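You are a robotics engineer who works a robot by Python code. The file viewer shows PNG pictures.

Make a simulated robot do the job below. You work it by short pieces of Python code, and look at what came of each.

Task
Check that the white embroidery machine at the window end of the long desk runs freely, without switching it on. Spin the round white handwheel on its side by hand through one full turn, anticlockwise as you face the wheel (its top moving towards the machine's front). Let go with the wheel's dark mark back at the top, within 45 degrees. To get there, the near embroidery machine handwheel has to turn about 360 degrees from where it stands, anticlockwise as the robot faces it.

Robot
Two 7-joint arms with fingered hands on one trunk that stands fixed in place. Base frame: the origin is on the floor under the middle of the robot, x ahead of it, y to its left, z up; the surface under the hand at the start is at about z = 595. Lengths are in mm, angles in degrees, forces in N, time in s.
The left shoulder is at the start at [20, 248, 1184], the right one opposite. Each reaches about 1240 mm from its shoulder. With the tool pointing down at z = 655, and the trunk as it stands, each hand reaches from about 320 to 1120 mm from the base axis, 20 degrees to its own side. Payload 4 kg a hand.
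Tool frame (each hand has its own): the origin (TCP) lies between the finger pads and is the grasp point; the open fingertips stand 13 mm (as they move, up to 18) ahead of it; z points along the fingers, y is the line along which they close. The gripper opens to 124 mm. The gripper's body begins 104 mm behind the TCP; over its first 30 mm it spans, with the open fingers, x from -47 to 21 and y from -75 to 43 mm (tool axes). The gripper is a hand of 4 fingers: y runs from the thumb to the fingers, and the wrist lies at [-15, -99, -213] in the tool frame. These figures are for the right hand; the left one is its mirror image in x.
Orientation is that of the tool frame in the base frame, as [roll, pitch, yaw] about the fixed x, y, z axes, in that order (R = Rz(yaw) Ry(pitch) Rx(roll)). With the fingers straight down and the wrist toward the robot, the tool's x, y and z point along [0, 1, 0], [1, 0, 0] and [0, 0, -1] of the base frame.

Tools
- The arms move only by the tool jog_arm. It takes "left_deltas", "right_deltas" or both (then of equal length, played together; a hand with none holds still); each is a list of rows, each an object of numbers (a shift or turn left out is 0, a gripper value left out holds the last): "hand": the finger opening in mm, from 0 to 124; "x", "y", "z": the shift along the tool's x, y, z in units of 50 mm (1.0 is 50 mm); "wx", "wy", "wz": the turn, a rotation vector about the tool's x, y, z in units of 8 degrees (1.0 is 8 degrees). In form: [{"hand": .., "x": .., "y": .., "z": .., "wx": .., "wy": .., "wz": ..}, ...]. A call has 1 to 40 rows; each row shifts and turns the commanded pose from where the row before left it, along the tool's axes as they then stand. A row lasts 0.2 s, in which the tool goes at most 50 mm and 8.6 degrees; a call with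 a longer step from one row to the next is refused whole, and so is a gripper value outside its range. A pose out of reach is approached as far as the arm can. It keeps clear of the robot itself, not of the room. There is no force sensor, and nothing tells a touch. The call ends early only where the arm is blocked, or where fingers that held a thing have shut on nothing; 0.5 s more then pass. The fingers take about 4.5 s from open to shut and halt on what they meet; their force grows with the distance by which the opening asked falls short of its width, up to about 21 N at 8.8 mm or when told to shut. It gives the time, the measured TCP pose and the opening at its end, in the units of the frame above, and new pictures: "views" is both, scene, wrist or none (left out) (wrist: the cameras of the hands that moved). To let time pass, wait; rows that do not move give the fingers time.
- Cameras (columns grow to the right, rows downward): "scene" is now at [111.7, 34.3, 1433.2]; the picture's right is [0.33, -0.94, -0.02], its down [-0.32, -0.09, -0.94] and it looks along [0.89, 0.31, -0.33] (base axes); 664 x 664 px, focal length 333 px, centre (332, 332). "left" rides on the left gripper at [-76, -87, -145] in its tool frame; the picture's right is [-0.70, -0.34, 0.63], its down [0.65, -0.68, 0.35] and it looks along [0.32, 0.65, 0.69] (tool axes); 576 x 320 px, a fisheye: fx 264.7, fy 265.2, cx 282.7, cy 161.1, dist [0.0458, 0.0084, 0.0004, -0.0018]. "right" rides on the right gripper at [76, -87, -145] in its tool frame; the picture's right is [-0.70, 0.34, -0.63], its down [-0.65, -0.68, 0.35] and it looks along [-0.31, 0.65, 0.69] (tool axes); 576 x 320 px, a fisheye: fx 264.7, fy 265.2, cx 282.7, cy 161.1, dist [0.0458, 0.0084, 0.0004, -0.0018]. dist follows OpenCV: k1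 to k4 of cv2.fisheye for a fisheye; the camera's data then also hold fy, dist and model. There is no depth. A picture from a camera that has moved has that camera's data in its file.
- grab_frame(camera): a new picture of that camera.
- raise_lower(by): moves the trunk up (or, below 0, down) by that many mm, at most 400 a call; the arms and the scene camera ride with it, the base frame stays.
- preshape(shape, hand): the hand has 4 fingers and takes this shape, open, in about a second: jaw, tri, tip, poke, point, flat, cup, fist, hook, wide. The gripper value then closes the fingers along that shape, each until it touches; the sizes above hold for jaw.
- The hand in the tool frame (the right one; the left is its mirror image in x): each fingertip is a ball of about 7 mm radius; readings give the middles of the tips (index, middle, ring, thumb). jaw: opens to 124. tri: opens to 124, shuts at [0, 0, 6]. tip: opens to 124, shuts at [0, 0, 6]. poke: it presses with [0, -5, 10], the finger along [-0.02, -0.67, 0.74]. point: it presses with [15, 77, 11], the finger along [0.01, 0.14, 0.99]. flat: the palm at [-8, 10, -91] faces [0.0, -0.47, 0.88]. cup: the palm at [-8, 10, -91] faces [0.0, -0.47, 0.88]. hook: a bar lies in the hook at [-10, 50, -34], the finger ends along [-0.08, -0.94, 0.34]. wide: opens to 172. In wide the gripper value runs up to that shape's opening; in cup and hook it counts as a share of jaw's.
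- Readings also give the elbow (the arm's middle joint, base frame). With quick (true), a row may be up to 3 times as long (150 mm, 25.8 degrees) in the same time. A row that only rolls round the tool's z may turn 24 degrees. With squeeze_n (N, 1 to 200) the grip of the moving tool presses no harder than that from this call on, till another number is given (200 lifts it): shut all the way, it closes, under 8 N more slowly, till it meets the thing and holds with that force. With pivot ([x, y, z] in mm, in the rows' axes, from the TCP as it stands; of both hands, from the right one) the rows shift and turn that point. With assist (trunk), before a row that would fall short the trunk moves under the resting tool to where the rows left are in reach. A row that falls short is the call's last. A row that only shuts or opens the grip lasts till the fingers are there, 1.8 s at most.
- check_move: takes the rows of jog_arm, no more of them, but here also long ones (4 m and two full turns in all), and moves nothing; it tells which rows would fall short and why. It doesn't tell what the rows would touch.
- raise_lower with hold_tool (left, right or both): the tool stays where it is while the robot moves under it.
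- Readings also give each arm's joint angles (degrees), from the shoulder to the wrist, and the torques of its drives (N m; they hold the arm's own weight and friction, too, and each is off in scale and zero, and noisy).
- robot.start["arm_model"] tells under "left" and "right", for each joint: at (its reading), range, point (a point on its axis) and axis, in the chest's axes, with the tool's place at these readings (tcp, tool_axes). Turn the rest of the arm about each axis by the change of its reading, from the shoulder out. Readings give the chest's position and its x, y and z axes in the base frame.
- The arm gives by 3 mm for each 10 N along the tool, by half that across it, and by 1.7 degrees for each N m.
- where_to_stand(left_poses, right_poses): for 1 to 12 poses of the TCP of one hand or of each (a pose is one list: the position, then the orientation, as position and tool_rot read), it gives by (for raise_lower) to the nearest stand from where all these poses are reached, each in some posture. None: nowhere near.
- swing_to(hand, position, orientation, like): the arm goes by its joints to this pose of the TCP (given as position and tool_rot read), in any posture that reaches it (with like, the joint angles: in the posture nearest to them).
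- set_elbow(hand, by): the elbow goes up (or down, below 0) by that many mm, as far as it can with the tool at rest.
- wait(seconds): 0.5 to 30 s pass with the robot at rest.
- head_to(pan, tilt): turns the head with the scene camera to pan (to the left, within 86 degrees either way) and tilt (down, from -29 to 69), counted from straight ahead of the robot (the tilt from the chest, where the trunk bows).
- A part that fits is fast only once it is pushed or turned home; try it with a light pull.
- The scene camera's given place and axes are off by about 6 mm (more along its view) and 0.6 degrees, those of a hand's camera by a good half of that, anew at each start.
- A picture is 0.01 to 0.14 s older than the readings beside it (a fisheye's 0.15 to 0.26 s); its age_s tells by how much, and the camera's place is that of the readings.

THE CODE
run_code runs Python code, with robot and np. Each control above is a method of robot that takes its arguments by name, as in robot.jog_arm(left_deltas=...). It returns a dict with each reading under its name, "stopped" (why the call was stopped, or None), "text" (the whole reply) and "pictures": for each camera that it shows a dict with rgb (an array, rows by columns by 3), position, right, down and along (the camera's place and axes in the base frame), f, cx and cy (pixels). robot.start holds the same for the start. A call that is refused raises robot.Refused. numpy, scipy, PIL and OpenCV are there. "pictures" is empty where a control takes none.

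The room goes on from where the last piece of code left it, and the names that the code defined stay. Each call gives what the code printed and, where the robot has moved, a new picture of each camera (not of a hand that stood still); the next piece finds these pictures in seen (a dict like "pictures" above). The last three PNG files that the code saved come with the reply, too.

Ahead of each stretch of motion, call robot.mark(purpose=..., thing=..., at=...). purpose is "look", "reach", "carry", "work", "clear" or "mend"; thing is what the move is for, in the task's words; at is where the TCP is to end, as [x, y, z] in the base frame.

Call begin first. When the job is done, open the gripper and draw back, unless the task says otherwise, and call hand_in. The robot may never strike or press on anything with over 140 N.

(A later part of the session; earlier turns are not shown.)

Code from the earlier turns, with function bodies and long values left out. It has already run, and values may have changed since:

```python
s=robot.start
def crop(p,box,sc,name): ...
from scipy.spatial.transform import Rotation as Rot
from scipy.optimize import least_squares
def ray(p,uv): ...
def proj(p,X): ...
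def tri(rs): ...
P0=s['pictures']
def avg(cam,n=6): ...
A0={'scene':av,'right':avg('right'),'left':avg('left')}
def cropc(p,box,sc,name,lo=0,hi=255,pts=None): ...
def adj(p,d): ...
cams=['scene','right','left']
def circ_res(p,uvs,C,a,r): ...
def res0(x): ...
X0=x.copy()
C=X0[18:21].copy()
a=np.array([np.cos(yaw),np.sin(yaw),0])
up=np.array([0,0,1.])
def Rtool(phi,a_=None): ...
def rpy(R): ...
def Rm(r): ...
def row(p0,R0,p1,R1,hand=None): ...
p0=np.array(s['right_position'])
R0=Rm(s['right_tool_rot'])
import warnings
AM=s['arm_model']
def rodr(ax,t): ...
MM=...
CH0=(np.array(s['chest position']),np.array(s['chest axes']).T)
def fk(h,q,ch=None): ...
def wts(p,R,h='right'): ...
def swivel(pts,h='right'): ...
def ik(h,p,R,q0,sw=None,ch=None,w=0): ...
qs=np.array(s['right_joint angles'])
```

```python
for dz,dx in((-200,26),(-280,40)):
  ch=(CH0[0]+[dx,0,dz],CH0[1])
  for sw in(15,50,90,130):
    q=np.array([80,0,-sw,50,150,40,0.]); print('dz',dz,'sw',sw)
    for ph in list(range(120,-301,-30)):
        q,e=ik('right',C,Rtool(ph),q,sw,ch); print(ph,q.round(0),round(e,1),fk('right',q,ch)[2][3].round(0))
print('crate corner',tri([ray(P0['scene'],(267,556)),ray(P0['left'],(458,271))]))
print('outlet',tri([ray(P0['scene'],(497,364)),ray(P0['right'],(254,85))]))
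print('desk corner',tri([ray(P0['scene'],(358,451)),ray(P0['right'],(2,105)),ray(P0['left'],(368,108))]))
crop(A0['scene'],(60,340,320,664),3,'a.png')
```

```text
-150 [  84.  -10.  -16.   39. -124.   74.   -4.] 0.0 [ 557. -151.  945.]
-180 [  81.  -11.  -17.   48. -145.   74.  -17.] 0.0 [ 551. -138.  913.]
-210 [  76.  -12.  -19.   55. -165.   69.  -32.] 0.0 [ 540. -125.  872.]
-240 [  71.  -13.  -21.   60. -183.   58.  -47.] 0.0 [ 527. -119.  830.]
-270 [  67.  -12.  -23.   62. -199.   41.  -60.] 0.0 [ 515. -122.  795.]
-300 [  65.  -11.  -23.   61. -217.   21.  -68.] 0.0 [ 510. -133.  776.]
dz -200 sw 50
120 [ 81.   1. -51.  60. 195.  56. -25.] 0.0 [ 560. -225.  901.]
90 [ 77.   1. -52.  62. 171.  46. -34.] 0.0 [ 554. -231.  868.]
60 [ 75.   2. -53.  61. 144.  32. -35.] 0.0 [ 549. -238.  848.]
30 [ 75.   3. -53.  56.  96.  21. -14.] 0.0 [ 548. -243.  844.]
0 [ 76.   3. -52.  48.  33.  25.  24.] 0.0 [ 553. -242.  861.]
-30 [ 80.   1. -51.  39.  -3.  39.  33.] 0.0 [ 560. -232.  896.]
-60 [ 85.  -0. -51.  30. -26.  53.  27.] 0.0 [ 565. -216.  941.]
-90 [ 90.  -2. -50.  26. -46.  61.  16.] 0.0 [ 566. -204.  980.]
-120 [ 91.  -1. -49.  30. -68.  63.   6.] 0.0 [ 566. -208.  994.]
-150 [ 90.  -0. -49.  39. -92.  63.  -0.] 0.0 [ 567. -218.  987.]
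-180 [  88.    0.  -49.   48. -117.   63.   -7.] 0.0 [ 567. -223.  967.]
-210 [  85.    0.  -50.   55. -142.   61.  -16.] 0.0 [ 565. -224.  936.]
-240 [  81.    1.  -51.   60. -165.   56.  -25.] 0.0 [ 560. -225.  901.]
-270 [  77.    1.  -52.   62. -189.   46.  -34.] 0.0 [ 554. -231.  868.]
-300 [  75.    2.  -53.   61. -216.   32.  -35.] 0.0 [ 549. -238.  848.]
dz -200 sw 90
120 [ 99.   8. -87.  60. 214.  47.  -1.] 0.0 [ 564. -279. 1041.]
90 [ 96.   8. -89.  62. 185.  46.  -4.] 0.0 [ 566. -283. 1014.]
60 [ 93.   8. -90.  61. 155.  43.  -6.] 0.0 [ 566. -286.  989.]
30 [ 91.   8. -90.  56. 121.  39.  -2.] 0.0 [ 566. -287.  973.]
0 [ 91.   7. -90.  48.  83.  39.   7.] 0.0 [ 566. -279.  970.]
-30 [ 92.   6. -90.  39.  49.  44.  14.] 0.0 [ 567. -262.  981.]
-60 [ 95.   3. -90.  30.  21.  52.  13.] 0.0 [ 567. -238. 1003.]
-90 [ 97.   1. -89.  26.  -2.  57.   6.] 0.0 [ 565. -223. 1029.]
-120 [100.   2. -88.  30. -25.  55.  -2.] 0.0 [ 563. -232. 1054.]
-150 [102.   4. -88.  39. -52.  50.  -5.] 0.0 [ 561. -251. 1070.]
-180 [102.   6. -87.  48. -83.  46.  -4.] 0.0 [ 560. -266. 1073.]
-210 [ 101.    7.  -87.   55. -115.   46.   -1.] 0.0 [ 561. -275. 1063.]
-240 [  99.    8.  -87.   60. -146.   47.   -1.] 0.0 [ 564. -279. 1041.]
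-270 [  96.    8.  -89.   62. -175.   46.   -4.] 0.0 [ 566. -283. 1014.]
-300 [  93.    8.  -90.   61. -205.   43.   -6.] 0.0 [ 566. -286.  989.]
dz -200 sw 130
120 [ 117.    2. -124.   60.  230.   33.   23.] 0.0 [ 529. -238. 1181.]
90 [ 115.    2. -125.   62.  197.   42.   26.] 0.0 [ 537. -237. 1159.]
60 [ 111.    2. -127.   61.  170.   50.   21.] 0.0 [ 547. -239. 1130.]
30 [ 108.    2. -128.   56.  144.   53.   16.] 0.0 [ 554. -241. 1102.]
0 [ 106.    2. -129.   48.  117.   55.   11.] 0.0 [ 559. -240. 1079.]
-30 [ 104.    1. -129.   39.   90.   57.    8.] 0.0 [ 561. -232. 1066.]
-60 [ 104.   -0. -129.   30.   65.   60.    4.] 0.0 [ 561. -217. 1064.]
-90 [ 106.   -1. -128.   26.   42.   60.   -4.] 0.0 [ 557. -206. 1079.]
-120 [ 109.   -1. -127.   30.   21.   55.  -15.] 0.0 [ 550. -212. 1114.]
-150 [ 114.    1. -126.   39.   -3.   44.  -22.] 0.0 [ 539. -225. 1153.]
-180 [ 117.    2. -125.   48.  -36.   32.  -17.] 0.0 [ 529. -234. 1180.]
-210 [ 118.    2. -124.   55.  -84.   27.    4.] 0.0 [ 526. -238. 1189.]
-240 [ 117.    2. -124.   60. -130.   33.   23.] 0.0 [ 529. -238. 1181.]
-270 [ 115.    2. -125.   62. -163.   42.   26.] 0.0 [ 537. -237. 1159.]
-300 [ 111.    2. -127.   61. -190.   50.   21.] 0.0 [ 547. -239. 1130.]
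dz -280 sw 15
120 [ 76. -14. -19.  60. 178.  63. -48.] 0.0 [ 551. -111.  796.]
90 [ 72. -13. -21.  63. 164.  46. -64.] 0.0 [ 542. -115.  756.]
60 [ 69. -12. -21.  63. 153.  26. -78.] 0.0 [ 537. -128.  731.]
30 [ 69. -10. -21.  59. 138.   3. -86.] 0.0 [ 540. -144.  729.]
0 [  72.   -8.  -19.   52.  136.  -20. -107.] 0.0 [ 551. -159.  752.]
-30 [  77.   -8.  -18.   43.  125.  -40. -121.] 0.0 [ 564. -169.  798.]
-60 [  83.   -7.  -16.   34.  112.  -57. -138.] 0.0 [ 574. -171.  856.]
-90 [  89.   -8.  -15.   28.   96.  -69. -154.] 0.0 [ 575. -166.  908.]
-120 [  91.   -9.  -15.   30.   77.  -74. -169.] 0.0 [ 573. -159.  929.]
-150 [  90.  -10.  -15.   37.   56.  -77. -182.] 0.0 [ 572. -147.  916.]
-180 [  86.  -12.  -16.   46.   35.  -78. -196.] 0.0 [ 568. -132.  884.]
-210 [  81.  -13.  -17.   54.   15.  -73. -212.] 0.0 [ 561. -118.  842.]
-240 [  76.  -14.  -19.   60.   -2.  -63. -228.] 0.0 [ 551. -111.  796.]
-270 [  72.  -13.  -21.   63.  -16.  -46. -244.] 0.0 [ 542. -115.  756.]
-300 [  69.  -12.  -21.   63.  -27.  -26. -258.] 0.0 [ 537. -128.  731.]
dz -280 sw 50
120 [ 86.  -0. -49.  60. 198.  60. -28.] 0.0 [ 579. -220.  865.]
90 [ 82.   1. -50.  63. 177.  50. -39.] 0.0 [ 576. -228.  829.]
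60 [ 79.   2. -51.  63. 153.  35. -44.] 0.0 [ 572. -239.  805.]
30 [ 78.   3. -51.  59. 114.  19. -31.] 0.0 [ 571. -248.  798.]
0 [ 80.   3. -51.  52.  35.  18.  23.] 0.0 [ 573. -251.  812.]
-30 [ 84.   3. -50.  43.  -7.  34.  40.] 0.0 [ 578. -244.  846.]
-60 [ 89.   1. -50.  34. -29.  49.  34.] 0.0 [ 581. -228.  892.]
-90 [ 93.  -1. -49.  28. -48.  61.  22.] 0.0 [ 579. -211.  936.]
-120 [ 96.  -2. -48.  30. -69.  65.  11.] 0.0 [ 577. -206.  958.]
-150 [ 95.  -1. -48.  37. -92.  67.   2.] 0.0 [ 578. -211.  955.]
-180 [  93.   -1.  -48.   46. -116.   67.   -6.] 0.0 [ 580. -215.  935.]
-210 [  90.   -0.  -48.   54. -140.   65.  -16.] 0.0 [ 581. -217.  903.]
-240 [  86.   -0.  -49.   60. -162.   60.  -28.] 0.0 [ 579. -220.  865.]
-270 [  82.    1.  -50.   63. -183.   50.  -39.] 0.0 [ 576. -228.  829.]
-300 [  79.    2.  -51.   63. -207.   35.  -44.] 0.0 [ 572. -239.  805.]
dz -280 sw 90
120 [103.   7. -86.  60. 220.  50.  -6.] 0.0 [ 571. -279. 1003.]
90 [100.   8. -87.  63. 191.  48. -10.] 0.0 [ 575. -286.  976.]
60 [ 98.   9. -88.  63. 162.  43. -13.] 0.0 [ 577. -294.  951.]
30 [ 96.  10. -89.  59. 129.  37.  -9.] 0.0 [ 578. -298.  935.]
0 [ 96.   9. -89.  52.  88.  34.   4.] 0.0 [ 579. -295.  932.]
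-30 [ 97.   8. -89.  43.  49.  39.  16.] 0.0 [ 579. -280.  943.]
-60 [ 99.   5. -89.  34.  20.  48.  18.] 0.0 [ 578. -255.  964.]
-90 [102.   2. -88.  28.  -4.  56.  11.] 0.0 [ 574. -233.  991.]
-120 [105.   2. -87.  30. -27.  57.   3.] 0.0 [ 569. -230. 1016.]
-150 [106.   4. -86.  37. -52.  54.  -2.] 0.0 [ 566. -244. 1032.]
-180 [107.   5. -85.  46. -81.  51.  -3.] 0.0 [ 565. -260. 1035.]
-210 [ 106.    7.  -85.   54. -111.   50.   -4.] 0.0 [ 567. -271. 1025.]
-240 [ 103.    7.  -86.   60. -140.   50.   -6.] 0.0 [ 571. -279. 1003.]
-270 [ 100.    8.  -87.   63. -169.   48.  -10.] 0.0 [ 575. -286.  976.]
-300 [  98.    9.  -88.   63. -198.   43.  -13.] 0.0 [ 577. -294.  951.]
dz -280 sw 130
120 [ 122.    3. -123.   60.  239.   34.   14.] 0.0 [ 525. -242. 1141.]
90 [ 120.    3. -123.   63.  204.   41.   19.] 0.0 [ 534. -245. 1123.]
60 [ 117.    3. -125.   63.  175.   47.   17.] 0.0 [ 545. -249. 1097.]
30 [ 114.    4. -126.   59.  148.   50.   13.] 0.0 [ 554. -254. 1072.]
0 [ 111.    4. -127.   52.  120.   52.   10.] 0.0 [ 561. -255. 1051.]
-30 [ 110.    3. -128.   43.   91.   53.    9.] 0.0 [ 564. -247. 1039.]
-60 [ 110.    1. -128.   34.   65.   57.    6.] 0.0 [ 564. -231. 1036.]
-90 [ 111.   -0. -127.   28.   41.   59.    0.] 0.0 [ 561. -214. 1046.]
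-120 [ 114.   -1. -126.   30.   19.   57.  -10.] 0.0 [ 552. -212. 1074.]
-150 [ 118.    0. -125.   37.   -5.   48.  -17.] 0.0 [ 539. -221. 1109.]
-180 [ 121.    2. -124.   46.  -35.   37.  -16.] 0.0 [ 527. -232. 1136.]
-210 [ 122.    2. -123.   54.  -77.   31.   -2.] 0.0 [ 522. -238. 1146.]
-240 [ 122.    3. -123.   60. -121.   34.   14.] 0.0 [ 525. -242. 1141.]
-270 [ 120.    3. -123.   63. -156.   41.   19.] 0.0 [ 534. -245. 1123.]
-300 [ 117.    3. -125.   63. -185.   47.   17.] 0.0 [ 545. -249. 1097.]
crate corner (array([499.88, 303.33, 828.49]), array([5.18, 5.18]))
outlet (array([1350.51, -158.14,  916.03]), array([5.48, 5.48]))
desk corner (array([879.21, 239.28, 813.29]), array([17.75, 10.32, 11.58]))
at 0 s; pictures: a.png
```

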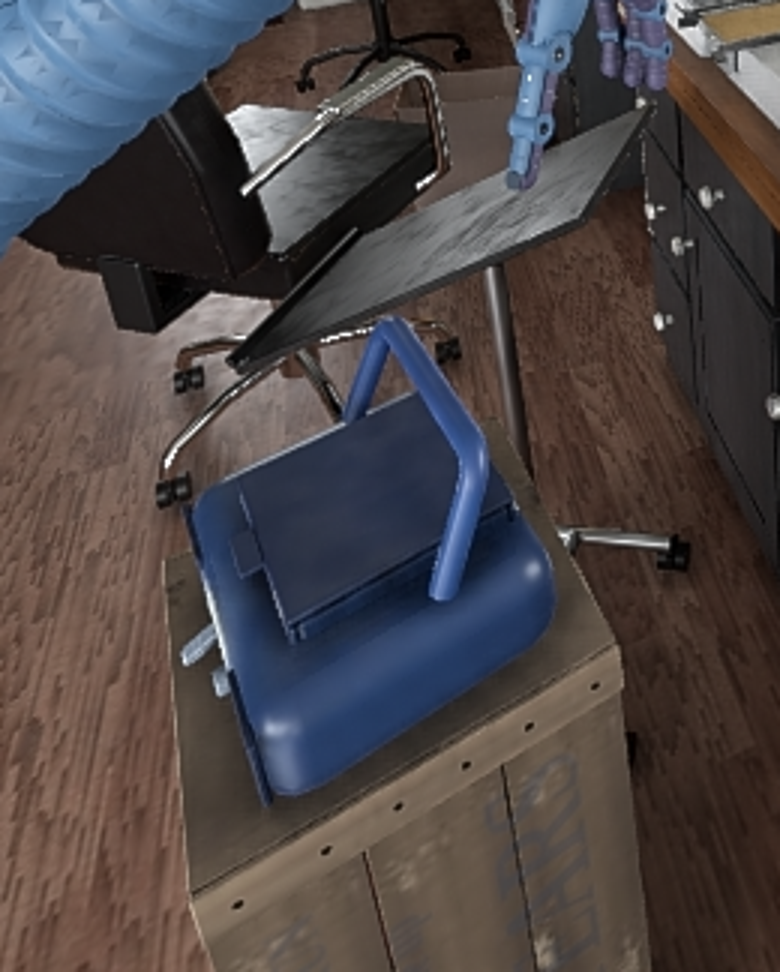

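```python
crop(A0['left'],(290,240,480,320),6,'a.png')
print(ray(P0['scene'],(267,556)),ray(P0['left'],(458,271)))
print('far corner',tri([ray(P0['scene'],(60+497/3,340+420/3)),ray(P0['left'],(318,266))]))
def atz(p,uv,z):
    o,d=ray(p,uv); return o+d*(z-o[2])/d[2]
for z in(760,830):
  print(z,[atz(P0['scene'],(60+u/3,340+v/3),z).round(0) for u,v in((620,645),(192,895),(165,560),(497,420))])
  print(z,[atz(P0['left'],uv,z).round(0) for uv in((458,271),(318,266))])
for z in(900,950,1000,1050): print(z,[atz(P0['scene'],(60+u/3,340+v/3),z).round(0) for u,v in((475,450),(390,325),(442,595),(352,418))])
```

```text
(array([ 111.7,   34.3, 1433.2]), array([ 0.5 ,  0.36, -0.79])) (array([ 490.6,  271.7, 1308.9]), array([ 0.03,  0.06, -1.  ]))
far corner (array([671.92, 540.04, 785.39]), array([5.89, 5.89]))
760 [array([543., 340., 760.]), array([335., 497., 760.]), array([491., 710., 760.]), array([695., 553., 760.])]
760 [array([504., 303., 760.]), array([679., 559., 760.])]
830 [array([498., 309., 830.]), array([312., 449., 830.]), array([452., 639., 830.]), array([634., 499., 830.])]
830 [array([503., 299., 830.]), array([655., 523., 830.])]
900 [array([545., 443., 900.]), array([634., 593., 900.]), array([447., 392., 900.]), array([542., 546., 900.])]
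950 [array([505., 404., 950.]), array([585., 540., 950.]), array([415., 358., 950.]), array([502., 498., 950.])]
1000 [array([ 464.,  366., 1000.]), array([ 536.,  488., 1000.]), array([ 384.,  325., 1000.]), array([ 461.,  450., 1000.])]
1050 [array([ 423.,  328., 1050.]), array([ 487.,  436., 1050.]), array([ 353.,  291., 1050.]), array([ 421.,  402., 1050.])]
at 0 s; pictures: a.png
```

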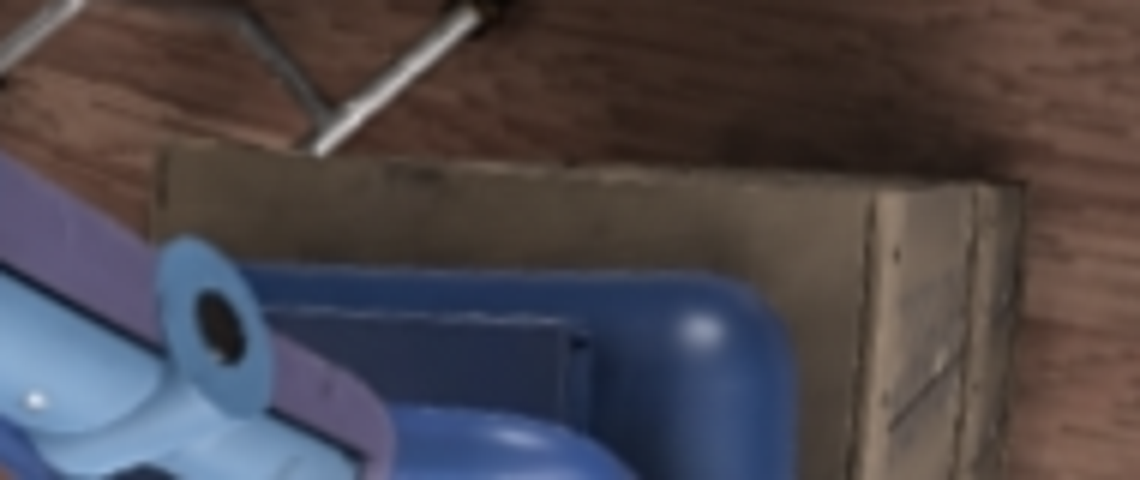

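```python
print('corner',tri([ray(P0['scene'],(266.7,555)),ray(P0['left'],(436,271.5))]))
print('lid',tri([ray(P0['scene'],(60+515/3,340+500/3)),ray(P0['left'],(290+565/6,240+320/6))]))
print('handle',tri([ray(P0['scene'],(60+475/3,340+450/3)),ray(P0['left'],(290+530/6,240+460/6))]))
for z in(880,900,920): print(z,[atz(P0['scene'],(60+u/3,340+v/3),z).round(0) for u,v in((475,450),(390,325))])
print('chair castors',[atz(P0['scene'],(60+u/3,340+v/3),20).round(0) for u,v in((172,495),(187,382),(447,350))])
print('table post',atz(P0['scene'],(60+675/3,340+555/3),20))
for z in(600,700,800): print([atz(P0['scene'],(60+u/3,340+v/3),z).round(0) for u,v in((230,362),(585,220),(650,105))])
```

```text
corner (array([527.55, 332.97, 781.6 ]), array([2.65, 2.65]))
lid (array([535.97, 409.71, 875.77]), array([2.2, 2.2]))
handle (array([504.97, 408.14, 948.93]), array([2.63, 2.63]))
880 [array([561., 458., 880.]), array([654., 614., 880.])]
900 [array([545., 443., 900.]), array([634., 593., 900.])]
920 [array([529., 427., 920.]), array([614., 572., 920.])]
chair castors [array([1009., 1559.,   20.]), array([1226., 1782.,   20.]), array([1468., 1343.,   20.])]
table post [1178.45  668.65   20.  ]
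[array([ 811., 1045.,  600.]), array([1214.,  797.,  600.]), array([1586.,  885.,  600.])]
[array([727., 924., 700.]), array([1082.,  705.,  700.]), array([1409.,  783.,  700.])]
[array([643., 803., 800.]), array([950., 614., 800.]), array([1232.,  681.,  800.])]
at 0 s; pictures: none, as the robot has not moved
```

```python
def rows_from(poses,p,R):
    out=[]
    for P_ in poses:
        out.append(row(p,R,P_[0],P_[1],P_[2] if len(P_)>2 else None)); p,R=np.array(P_[0]),P_[1]
    return out
def windup(p0,R0,p1,phi1,n,turns=1,tiltpow=1):
    z0=R0[:,2]; ax=np.cross(z0,a); ang=np.arctan2(np.linalg.norm(ax),z0@a); ax/=np.linalg.norm(ax)
    Re=rodr(ax,ang)@R0; ph0=Rot.from_matrix(Rtool(0).T@Re).as_rotvec(degrees=True)[2]
    tot=phi1-ph0+360*turns
    return [(p0+(p1-p0)*t,rodr(ax,ang*(1-(1-t)**tiltpow))@R0@rodr([0,0,1],np.radians(tot*t))) for t in np.arange(1,n+1)/n]
Cv=C+[-20,0,160]
for ph1 in(60,75,90,105,120):
    ps=windup(p0,R0,Cv-50*a,ph1,15)+[(Cv,Rtool(ph1))]+[(Cv,Rtool(ph1-15*k)) for k in range(1,18)]
    try: print(ph1,robot.check_move(right_deltas=rows_from(ps,p0,R0))['text'].split('\n')[0])
    except robot.Refused as e: print(ph1,e)
for ph1 in(0,-60):
    ps=windup(p0,R0,Cv-50*a,ph1,9)+[(Cv,Rtool(ph1))]+[(Cv,Rtool(ph1-10*k)) for k in range(1,31)]
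    print(ph1,robot.check_move(right_deltas=rows_from(ps,p0,R0))['text'].split('\n')[0])
```

```text
60 every row is in reach
75 every row is in reach
90 right hand would fall short: row 21, 22, 23, 24, 25, 26, 27, 28, 29, 30, 31, 32, 33 (row 21: joint 7 at its end (1 is at the shoulder); short by 0.0 mm and 16.0 degrees; another posture of the arm reaches the last pose; with assist the robot looks for a place from which the rows are in reach)
105 right hand would fall short: row 22, 23, 24, 25, 26, 27, 28, 29, 30, 31, 32, 33 (row 22: joint 7 at its end (1 is at the shoulder); short by 0.0 mm and 16.0 degrees; another posture of the arm reaches the last pose; with assist the robot looks for a place from which the rows are in reach)
120 right hand would fall short: row 23, 24, 25, 26, 27, 28, 29, 30, 31, 32, 33 (row 23: joint 7 at its end (1 is at the shoulder); short by 1.0 mm and 16.0 degrees; another posture of the arm reaches the last pose; with assist the robot looks for a place from which the rows are in reach)
0 right hand would fall short: row 38, 39, 40 (row 38: joint 3, 5 at its end (1 is at the shoulder); short by 0.0 mm and 3.0 degrees; another posture of the arm reaches the last pose; with assist the robot looks for a place from which the rows are in reach)
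-60 right hand would fall short: row 32, 33, 34, 35, 36, 37, 38, 39, 40 (row 32: joint 3, 5 at its end (1 is at the shoulder); short by 1.0 mm and 3.0 degrees; another posture of the arm reaches the last pose; with assist the robot looks for a place from which the rows are in reach)
at 0 s; pictures: scene
```

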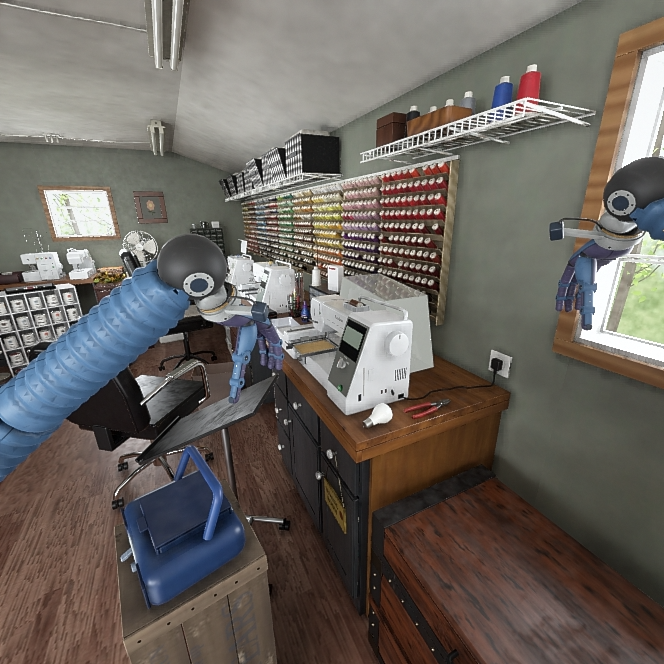

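```python
for dz,dx in((140,16),(160,20),(160,8),(180,23)):
    Cv=C+[-dx,0,dz]
    for ph1 in(75,80,85):
        ps=windup(p0,R0,Cv-70*a,ph1,15)+[(Cv,Rtool(ph1))]+[(Cv,Rtool(ph1-12*k)) for k in range(1,24)]
        print(dz,dx,ph1,robot.check_move(right_deltas=rows_from(ps,p0,R0))['text'].split('\n')[0][:190])
    ps=windup(p0,R0,Cv-50*a,-60,9)+[(Cv,Rtool(ph)) for ph in list(range(-60,-260,-20))+list(range(-260,-292,-2))]
    print('  end (row 20=-260, 2 each)',robot.check_move(right_deltas=rows_from(ps,p0,R0))['text'].split('\n')[0][:190])
```

```text
140 16 75 every row is in reach
140 16 80 every row is in reach
140 16 85 right hand would fall short: row 21, 22, 23, 24, 25, 26, 27, 28, 29, 30, 31, 32, 33, 34, 35, 36, 37 (row 21: joint 7 at its end (1 is at the shoulder); short by 1.0 mm and 8.0 degrees; anoth
  end (row 20=-260, 2 each) right hand would fall short: row 30, 31, 32, 33, 34, 35 (row 30: joint 3, 5 at its end (1 is at the shoulder); short by 2.0 mm and 3.0 degrees; another posture of the arm reaches the last po
160 20 75 every row is in reach
160 20 80 every row is in reach
160 20 85 every row is in reach
  end (row 20=-260, 2 each) right hand would fall short: row 31, 32, 33, 34, 35 (row 31: joint 3, 5 at its end (1 is at the shoulder); short by 2.0 mm and 3.0 degrees; another posture of the arm reaches the last pose; 
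160 8 75 every row is in reach
160 8 80 right hand would fall short: row 21, 22, 23, 24, 25, 26, 27, 28, 29, 30, 31, 32, 33, 34, 35, 36 (row 21: joint 7 at its end (1 is at the shoulder); short by 2.0 mm and 14.0 degrees; another 
160 8 85 right hand would fall short: row 21, 22, 23, 24, 25, 26, 27, 28, 29, 30, 31, 32, 33, 34, 35, 36 (row 21: joint 7 at its end (1 is at the shoulder); short by 0.0 mm and 9.0 degrees; another p
  end (row 20=-260, 2 each) right hand would fall short: row 31, 32, 33, 34, 35 (row 31: joint 3, 5 at its end (1 is at the shoulder); short by 2.0 mm and 3.0 degrees; another posture of the arm reaches the last pose; 
180 23 75 every row is in reach
180 23 80 every row is in reach
180 23 85 every row is in reach
  end (row 20=-260, 2 each) right hand would fall short: row 32, 33, 34, 35 (row 32: joint 3, 5 at its end (1 is at the shoulder); short by 2.0 mm and 3.0 degrees; another posture of the arm reaches the last pose; with
at 0 s; pictures: scene
```

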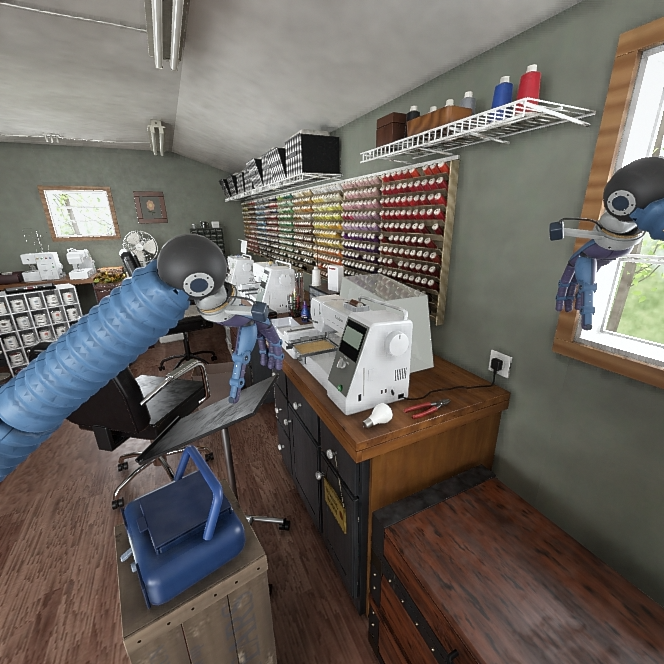

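```python
robot.mark(purpose='reach',thing='embroidery machine handwheel',at=[float(v) for v in C])
r=robot.raise_lower(by=-160); print(r['text'])
A1={c:avg(c) for c in cams}
```

```text
time_s: 2.5
left_position: [576.6, 347.1, 1004.6]
left_tool_rot: [179.9, 0.3, 89.9]
left_gripper_width: 123.8
left_shape: jaw
left_fingertips: [[-8.3, 69.2, 5.5], [9.4, 69.3, 4.6], [26.4, 70.0, -0.3], [-0.4, -69.2, 1.2]]
left_joint angles: [71.8, 58.8, -22.7, 131.2, 69.6, -110.6, 49.8]
left_joint torques: [27.39, 12.0, 11.13, -0.52, -0.96, 0.3, 0.05]
left_elbow: [315.3, 685.0, 903.0]
right_position: [845.2, -197.6, 1095.4]
right_tool_rot: [180.0, -0.2, 90.1]
right_gripper_width: 123.6
right_shape: jaw
right_fingertips: [[8.0, 68.8, 4.7], [-8.6, 69.3, 4.7], [-26.2, 70.1, -0.1], [-0.4, -68.7, 0.8]]
right_joint angles: [109.6, 38.4, -66.9, 91.5, -112.5, 93.8, -132.3]
right_joint torques: [45.1, -1.3, 14.42, -0.24, -0.69, -0.84, 0.17]
right_elbow: [473.9, -544.7, 1085.1]
trunk travel left (down, up): [-182.0, 296.0]
chest position: [18.0, 1.5, 1021.4]
chest axes: [[0.9775, -0.0002, -0.2108], [0.0, 1.0, -0.0011], [0.2108, 0.0011, 0.9775]]
head pan, tilt: [19.1, 16.5]
at 2 s; pictures: scene, right, left
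```

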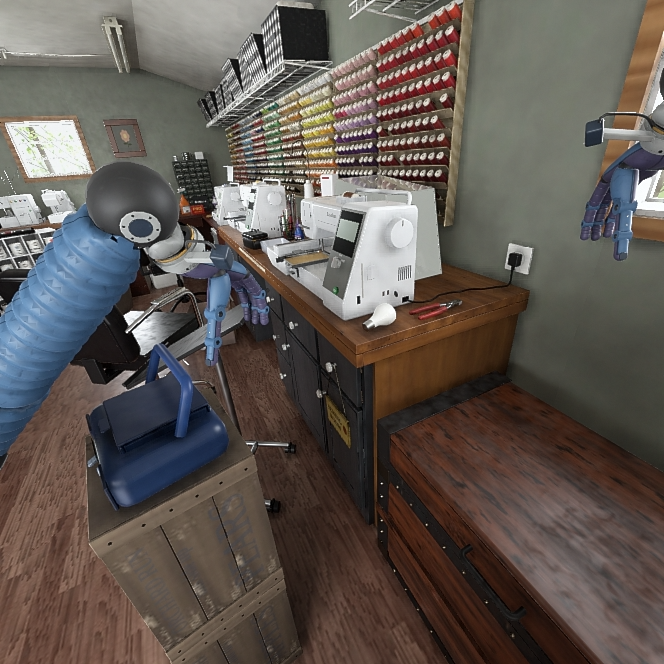

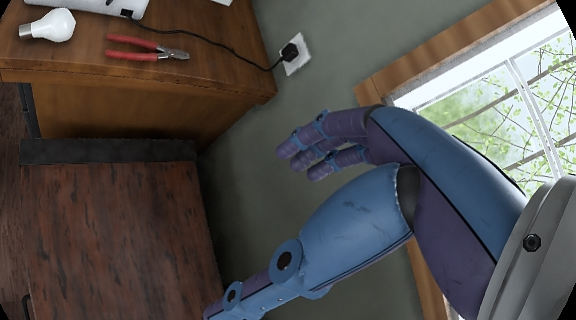

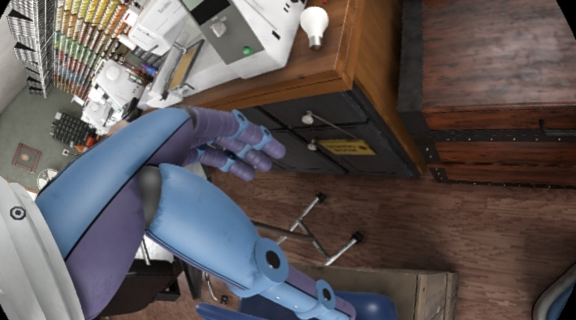

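```python
st=r; p0=np.array(st['right_position']);R0=Rm(st['right_tool_rot']); CH1=(np.array(st['chest position']),np.array(st['chest axes']).T)
pr=A1['right']; camT=R0.T@(pr['position']-p0); camB=R0.T@np.c_[pr['right'],pr['down'],pr['along']]; print(camT,camB)
def camat(p,R):
    q={k:v for k,v in pr.items() if k!='rgb'}; q['position']=p+R@camT; q['right'],q['down'],q['along']=(R@camB).T; return q
for ph1 in(76,80,84,88):
    ps=windup(p0,R0,C-60*a,ph1,15,tiltpow=1.5)+[(C,Rtool(ph1))]+[(C,Rtool(ph1-12*k)) for k in range(1,24)]
    print(ph1,robot.check_move(right_deltas=rows_from(ps,p0,R0))['text'].split('\n')[0][:190])
ps=windup(p0,R0,C-50*a,-60,9)+[(C,Rtool(ph)) for ph in list(range(-60,-260,-20))+list(range(-260,-292,-2))]
print('  end (row 20=-260, 2 each)',robot.check_move(right_deltas=rows_from(ps,p0,R0))['text'].split('\n')[0][:190])
ps=windup(p0,R0,C-60*a,80,51,tiltpow=1.5)
q=np.array(st['right_joint angles'])
for i,(p,R) in enumerate(ps):
    q,e=ik('right',p,R,q,None,CH1,w=.02)
    if i%3==2: print(i+1,p.round(0),q.round(0),fk('right',q,CH1)[2][[3,5]].round(0).ravel(),proj(camat(p,R),C)[0].round(0),camat(p,R)['position'].round(0))
print(max(np.linalg.norm([r_['wx'],r_['wy'],r_['wz']])*8 for r_ in rows_from(ps,p0,R0)))
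th=np.radians(np.arange(0,360,15))
def circ(C,a,r):
    R=Rtool(0,a); return C+r*(np.outer(np.cos(th),R[:,0])+np.outer(np.sin(th),R[:,1]))
cropc(A1['scene'],(375,205,430,260),16,'a.png',60,255,proj(adj(A1['scene'],X0[:6]),circ(C,a,37)))
```

```text
[  79.35  -85.16 -144.52] [[-0.7  -0.64 -0.32]
 [ 0.34 -0.68  0.65]
 [-0.63  0.35  0.69]]
76 every row is in reach
80 every row is in reach
84 every row is in reach
88 every row is in reach
  end (row 20=-260, 2 each) right hand would fall short: row 31, 32, 33, 34, 35 (row 31: joint 3, 5 at its end (1 is at the shoulder); short by 2.0 mm and 3.0 degrees; another posture of the arm reaches the last pose; 
3 [ 857. -179. 1093.] [ 109.   36.  -68.   92. -121.   99. -107.] [ 487. -525. 1086.  740. -175. 1297.] [ 16. -37.] [ 796.  -87. 1242.]
6 [ 870. -160. 1091.] [ 109.   32.  -68.   90. -125.  108.  -84.] [ 505. -496. 1083.  751. -139. 1293.] [-81.  75.] [ 839.  -73. 1252.]
9 [ 882. -141. 1088.] [ 107.   28.  -65.   85. -125.  116.  -62.] [ 524. -460. 1073.  773. -114. 1296.] [-100.  227.] [ 881.  -79. 1263.]
12 [ 894. -122. 1086.] [ 104.   23.  -59.   79. -122.  122.  -40.] [ 541. -423. 1055.  803. -104. 1303.] [-35. 351.] [ 916. -103. 1269.]
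15 [ 906. -103. 1084.] [ 101.   19.  -52.   73. -117.  125.  -18.] [ 553. -388. 1032.  834. -110. 1308.] [ 63. 404.] [ 939. -138. 1263.]
18 [ 918.  -84. 1081.] [  98.   15.  -42.   68. -112.  124.    3.] [ 561. -358. 1006.  862. -131. 1305.] [148. 399.] [ 950. -174. 1240.]
21 [ 930.  -65. 1079.] [  94.   12.  -33.   66. -107.  120.   22.] [ 564. -336.  975.  883. -160. 1289.] [202. 364.] [ 949. -203. 1202.]
24 [ 943.  -46. 1077.] [  89.    9.  -24.   65. -103.  112.   39.] [ 562. -317.  937.  896. -188. 1259.] [230. 321.] [ 938. -216. 1152.]
27 [ 955.  -27. 1074.] [  84.    6.  -15.   67. -101.  101.   55.] [ 555. -296.  891.  902. -210. 1214.] [237. 281.] [ 921. -208. 1098.]
30 [ 967.   -8. 1072.] [  78.    3.   -8.   70. -100.   90.   68.] [ 543. -266.  842.  901. -217. 1160.] [231. 248.] [ 901. -180. 1048.]
33 [ 979.   11. 1070.] [  73.   -3.   -1.   73. -100.   77.   80.] [ 523. -224.  796.  894. -207. 1103.] [217. 228.] [ 880. -135. 1011.]
36 [ 991.   30. 1067.] [  68.   -9.    4.   76. -103.   64.   92.] [ 499. -170.  761.  883. -179. 1051.] [202. 219.] [862. -80. 991.]
39 [1004.   48. 1065.] [  65.  -16.    9.   78. -107.   51.  105.] [ 472. -108.  742.  870. -138. 1011.] [193. 222.] [849. -24. 991.]
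42 [1016.   67. 1062.] [  63.  -24.   14.   79. -115.   40.  121.] [444. -41. 743. 856. -89. 988.] [192. 230.] [ 843.   26. 1010.]
45 [1028.   86. 1060.] [  64.  -35.   23.   79. -130.   32.  140.] [416.  35. 774. 844. -39. 983.] [200. 238.] [ 845.   63. 1042.]
48 [1040.  105. 1058.] [  71.  -46.   39.   78. -151.   29.  161.] [390. 109. 845. 836.   6. 996.] [215. 240.] [ 857.   84. 1081.]
51 [1052.  124. 1055.] [  85.  -54.   61.   76. -176.   27.  186.] [ 375.  153.  935.  834.   40. 1023.] [230. 235.] [ 881.   91. 1119.]
8.176550916387844
at 2 s; pictures: scene, a.png
```

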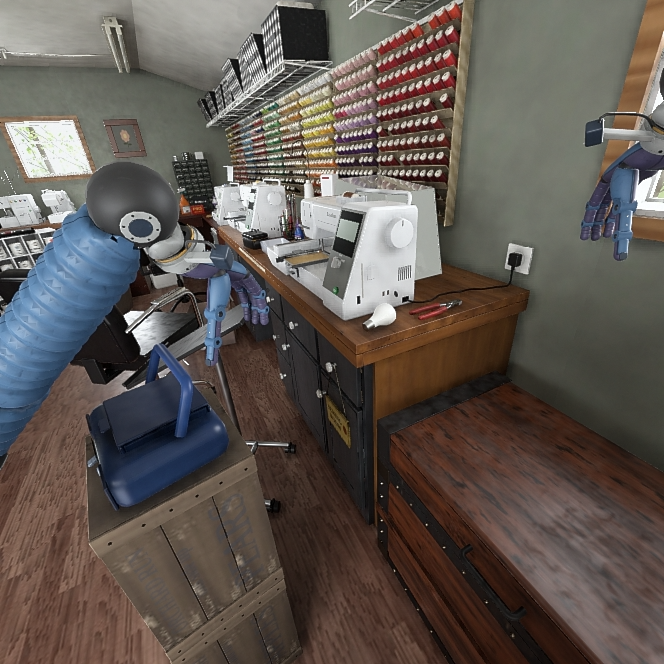

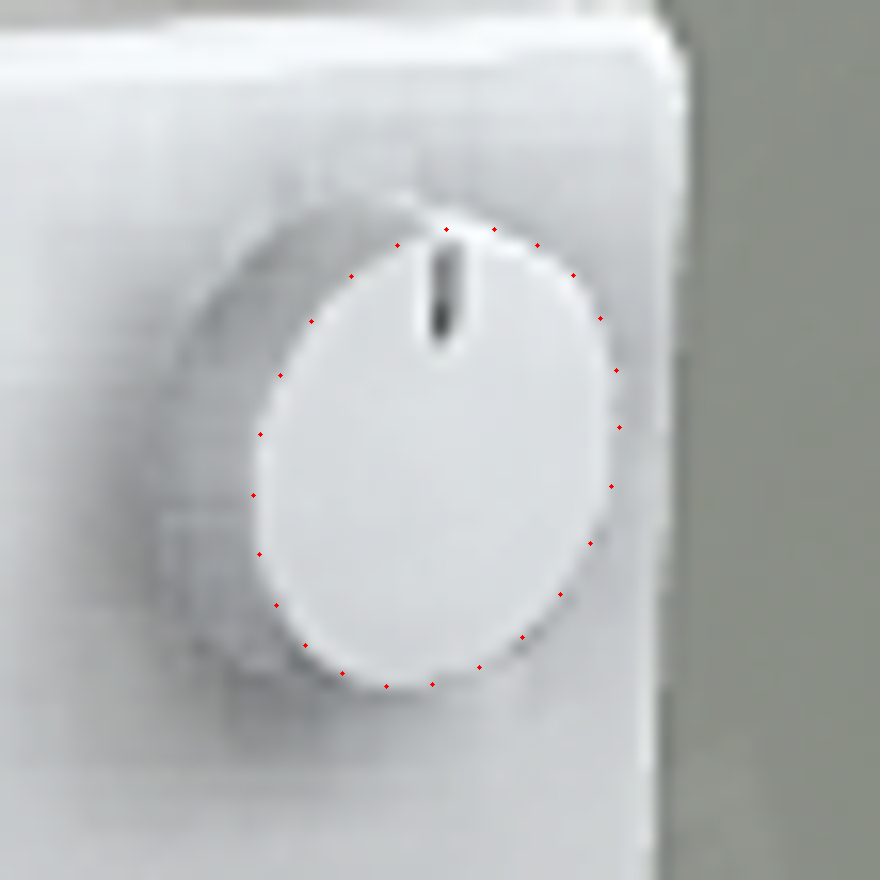

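```python
for tp in(2,3,4):
    ps=windup(p0,R0,C-60*a,80,54,tiltpow=tp); print(tp,max(np.linalg.norm([r_['wx'],r_['wy'],r_['wz']])*8 for r_ in rows_from(ps,p0,R0)))
    q=np.array(st['right_joint angles'])
    for i,(p,R) in enumerate(ps):
        q,e=ik('right',p,R,q,65,CH1)
        if i%6==5: print(i+1,p.round(0),q.round(0),fk('right',q,CH1)[2][[3,5]].round(0).ravel(),proj(camat(p,R),C)[0].round(0),camat(p,R)['position'].round(0))
    print(robot.check_move(right_deltas=rows_from(ps,p0,R0)[:40])['text'].split('\n')[0][:190])
    print(robot.check_move(right_deltas=rows_from(ps[1::2]+[(C,Rtool(80-22*k)) for k in range(13)],p0,R0))['text'].split('\n')[0][:190])
```

```text
2 8.020681713724828
6 [ 868. -162. 1091.] [ 101.   31.  -57.   93. -133.  109.  -88.] [ 512. -491. 1029.  738. -153. 1287.] [-62.  80.] [ 826.  -82. 1253.]
12 [ 891. -126. 1087.] [ 103.   26.  -58.   85. -123.  116.  -41.] [ 531. -451. 1040.  777. -124. 1293.] [-22. 323.] [ 893. -113. 1272.]
18 [ 914.  -90. 1082.] [104.  25. -60.  76. -99. 108.   1.] [ 534. -441. 1052.  829. -147. 1294.] [132. 374.] [ 929. -181. 1243.]
24 [ 937.  -55. 1078.] [102.  27. -61.  72. -75.  87.  30.] [ 528. -458. 1034.  870. -198. 1252.] [209. 314.] [ 933. -223. 1156.]
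30 [ 960.  -19. 1073.] [ 96.  29. -61.  72. -52.  60.  47.] [ 520. -475.  983.  891. -226. 1161.] [216. 252.] [ 913. -197. 1050.]
36 [ 983.   17. 1069.] [ 88.  29. -61.  74. -21.  33.  49.] [ 515. -468.  923.  890. -199. 1057.] [195. 225.] [ 881. -110.  980.]
42 [1006.   53. 1064.] [ 84.  25. -63.  77.  56.  19.   6.] [ 519. -435.  881.  871. -123.  985.] [185. 231.] [852.  -7. 981.]
48 [1029.   88. 1060.] [ 84.  19. -65.  78. 128.  33. -29.] [ 534. -385.  874.  845.  -31.  975.] [202. 243.] [ 846.   66. 1041.]
54 [1052.  124. 1055.] [ 87.  13. -66.  76. 167.  49. -24.] [ 553. -331.  903.  834.   40. 1023.] [230. 235.] [ 881.   91. 1119.]
every row is in reach
every row is in reach
3 8.800799171714115
6 [ 868. -162. 1091.] [  99.   34.  -57.   97. -133.  103.  -83.] [ 500. -514. 1017.  720. -171. 1274.] [-41. 115.] [ 810.  -98. 1255.]
12 [ 891. -126. 1087.] [ 100.   31.  -57.   92. -123.  106.  -34.] [ 513. -490. 1021.  748. -153. 1272.] [ 28. 314.] [ 865. -141. 1270.]
18 [ 914.  -90. 1082.] [ 101.   31.  -59.   85. -100.   94.    4.] [ 515. -487. 1025.  796. -180. 1265.] [150. 331.] [ 904. -206. 1227.]
24 [ 937.  -55. 1078.] [ 98.  32. -60.  79. -75.  74.  26.] [ 511. -494. 1004.  846. -222. 1216.] [198. 278.] [ 923. -233. 1129.]
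30 [ 960.  -19. 1073.] [ 93.  31. -60.  75. -47.  53.  37.] [ 510. -490.  959.  882. -235. 1127.] [195. 236.] [ 918. -192. 1023.]
36 [ 983.   17. 1069.] [ 87.  28. -61.  74.  -9.  34.  35.] [ 513. -467.  910.  892. -197. 1031.] [179. 225.] [ 889. -102.  962.]
42 [1006.   53. 1064.] [ 83.  24. -63.  76.  57.  23.   4.] [ 519. -430.  875.  874. -119.  972.] [180. 237.] [855.  -3. 972.]
48 [1029.   88. 1060.] [ 84.  19. -65.  78. 126.  33. -26.] [ 534. -383.  872.  846.  -30.  971.] [202. 244.] [ 846.   67. 1038.]
54 [1052.  124. 1055.] [ 87.  13. -66.  76. 167.  49. -24.] [ 553. -331.  903.  834.   40. 1023.] [230. 235.] [ 881.   91. 1119.]
every row is in reach
every row is in reach
4 9.763414424311762
6 [ 868. -162. 1091.] [  98.   37.  -56.  100. -134.   98.  -78.] [ 488. -534. 1005.  705. -187. 1259.] [-22. 143.] [ 796. -112. 1254.]
12 [ 891. -126. 1087.] [  98.   34.  -57.   97. -124.   98.  -29.] [ 498. -516. 1002.  728. -173. 1250.] [ 64. 307.] [ 844. -162. 1262.]
18 [ 914.  -90. 1082.] [  98.   34.  -58.   90. -101.   85.    5.] [ 500. -513. 1004.  777. -199. 1240.] [163. 305.] [ 889. -221. 1211.]
24 [ 937.  -55. 1078.] [ 96.  34. -59.  82. -74.  67.  23.] [ 501. -511.  987.  835. -232. 1193.] [194. 258.] [ 920. -236. 1112.]
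30 [ 960.  -19. 1073.] [ 91.  32. -60.  76. -43.  50.  31.] [ 506. -494.  949.  880. -237. 1111.] [186. 228.] [ 921. -189. 1011.]
36 [ 983.   17. 1069.] [ 86.  28. -61.  74.  -5.  34.  30.] [ 512. -465.  905.  894. -196. 1023.] [174. 226.] [892. -99. 956.]
42 [1006.   53. 1064.] [ 83.  24. -63.  76.  57.  24.   4.] [ 520. -429.  874.  875. -119.  969.] [179. 238.] [856.  -3. 970.]
48 [1029.   88. 1060.] [ 84.  19. -65.  78. 125.  33. -26.] [ 534. -383.  872.  846.  -30.  971.] [202. 244.] [ 846.   67. 1038.]
54 [1052.  124. 1055.] [ 87.  13. -66.  76. 167.  49. -24.] [ 553. -331.  903.  834.   40. 1023.] [230. 235.] [ 881.   91. 1119.]
every row is in reach
every row is in reach
at 2 s; pictures: scene
```

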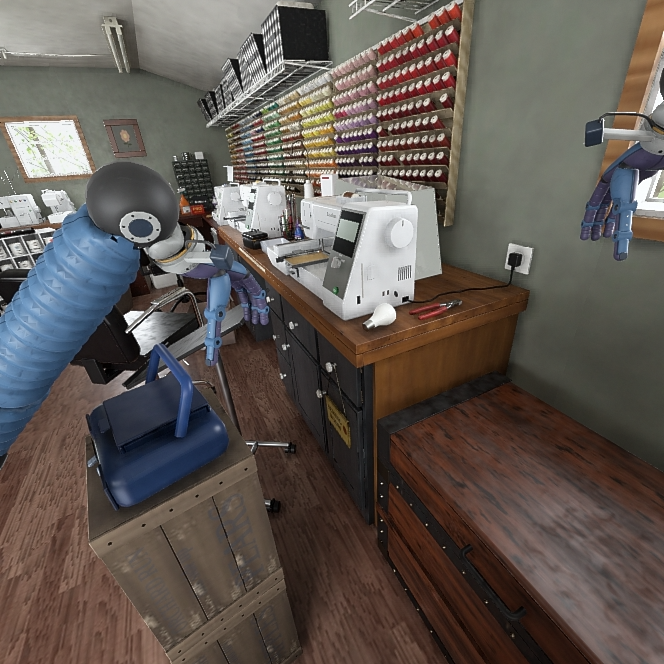

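```python
PS=windup(p0,R0,C-60*a,82,54,tiltpow=2.6)
rows=rows_from(PS[:38],p0,R0); rows[0]['hand']=104.
robot.mark(purpose='reach',thing='embroidery machine handwheel',at=[float(v) for v in C])
st=robot.jog_arm(right_deltas=rows); print(st['text']); print(PS[37][0],rpy(PS[37][1]))
A2={c:avg(c) for c in('scene','right')}; st2=st
uv=proj(A2['right'],C)[0]; print(uv)
bx=(int(uv[0])-60,int(uv[1])-60,int(uv[0])+60,int(uv[1])+60); print(bx)
cropc(A2['right'],bx,8,'a.png',60,255,proj(A2['right'],circ(C,a,37)))
```

```text
time_s: 11.1
left_position: [577.7, 346.2, 1002.1]
left_tool_rot: [180.0, 0.3, 89.9]
left_gripper_width: 123.8
left_shape: jaw
left_fingertips: [[-8.3, 69.2, 5.5], [9.4, 69.3, 4.6], [26.4, 70.0, -0.3], [-0.4, -69.2, 1.2]]
left_joint angles: [72.3, 58.5, -22.9, 131.3, 69.6, -111.0, 50.1]
left_joint torques: [25.98, 11.85, 10.79, 0.82, -1.08, 0.5, 0.2]
left_elbow: [313.3, 682.2, 902.3]
right_position: [992.9, 29.5, 1065.5]
right_tool_rot: [95.1, 35.7, 138.2]
right_gripper_width: 104.3
right_shape: jaw
right_fingertips: [[7.3, 58.5, 5.4], [-9.6, 58.8, 5.3], [-24.9, 60.1, 0.0], [-0.1, -60.1, 3.5]]
right_joint angles: [69.5, 11.2, -24.7, 76.0, -59.1, 37.9, 74.1]
right_joint torques: [51.28, 1.77, 5.93, 12.4, 0.53, -0.77, 0.31]
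right_elbow: [501.3, -334.4, 765.4]
right joints allow a turn about the tool's z of: [250.0, -220.0]
trunk travel left (down, up): [-182.0, 296.0]
chest position: [20.3, 3.0, 1020.1]
chest axes: [[0.9768, -0.0004, -0.2143], [-0.0001, 1.0, -0.0023], [0.2143, 0.0023, 0.9768]]
head pan, tilt: [19.1, 16.5]
[ 990.87   28.81 1067.26] [ 94.67  35.5  137.81]
[180.21 223.1 ]
(120, 163, 240, 283)
at 11 s; pictures: scene, right, a.png
```

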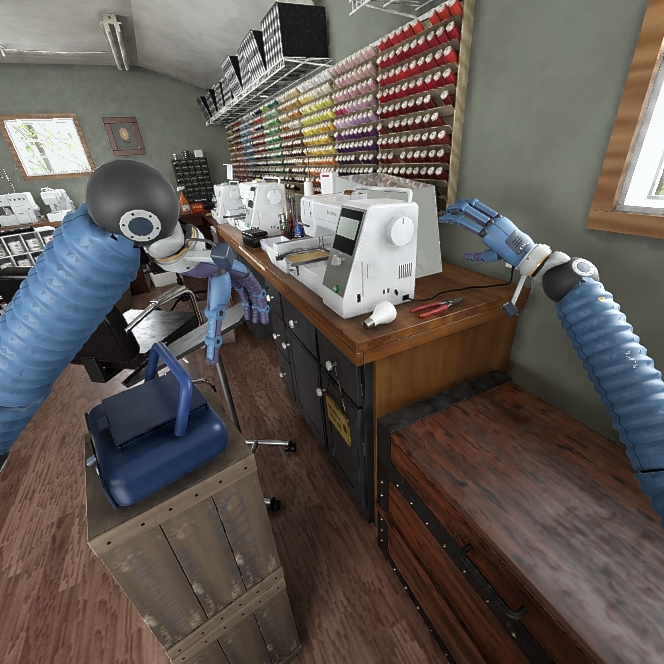

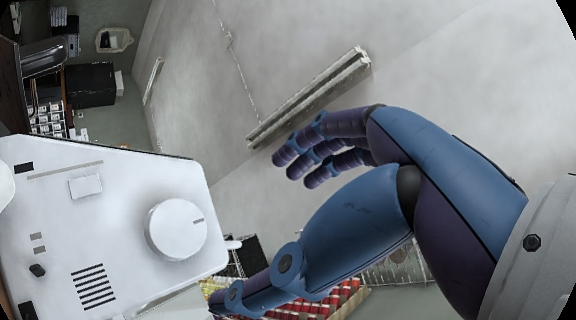

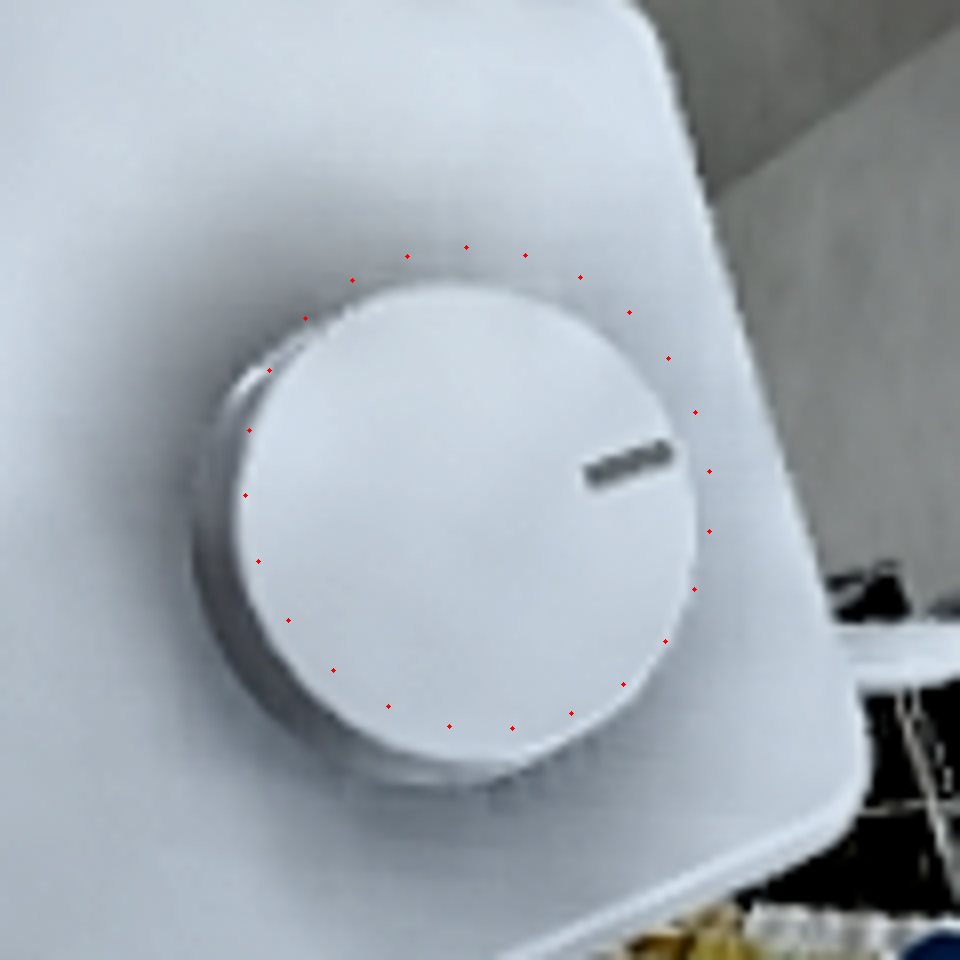

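```python
cropc(A2['right'],(0,150,130,320),6,'a.png',20,255)
cropc(A1['scene'],(325,205,430,325),9,'b.png',20,255)
cropc(A0['right'],(20,0,140,70),9,'c.png',20,230)
```

```text
at 11 s; pictures: a.png, b.png, c.png
```

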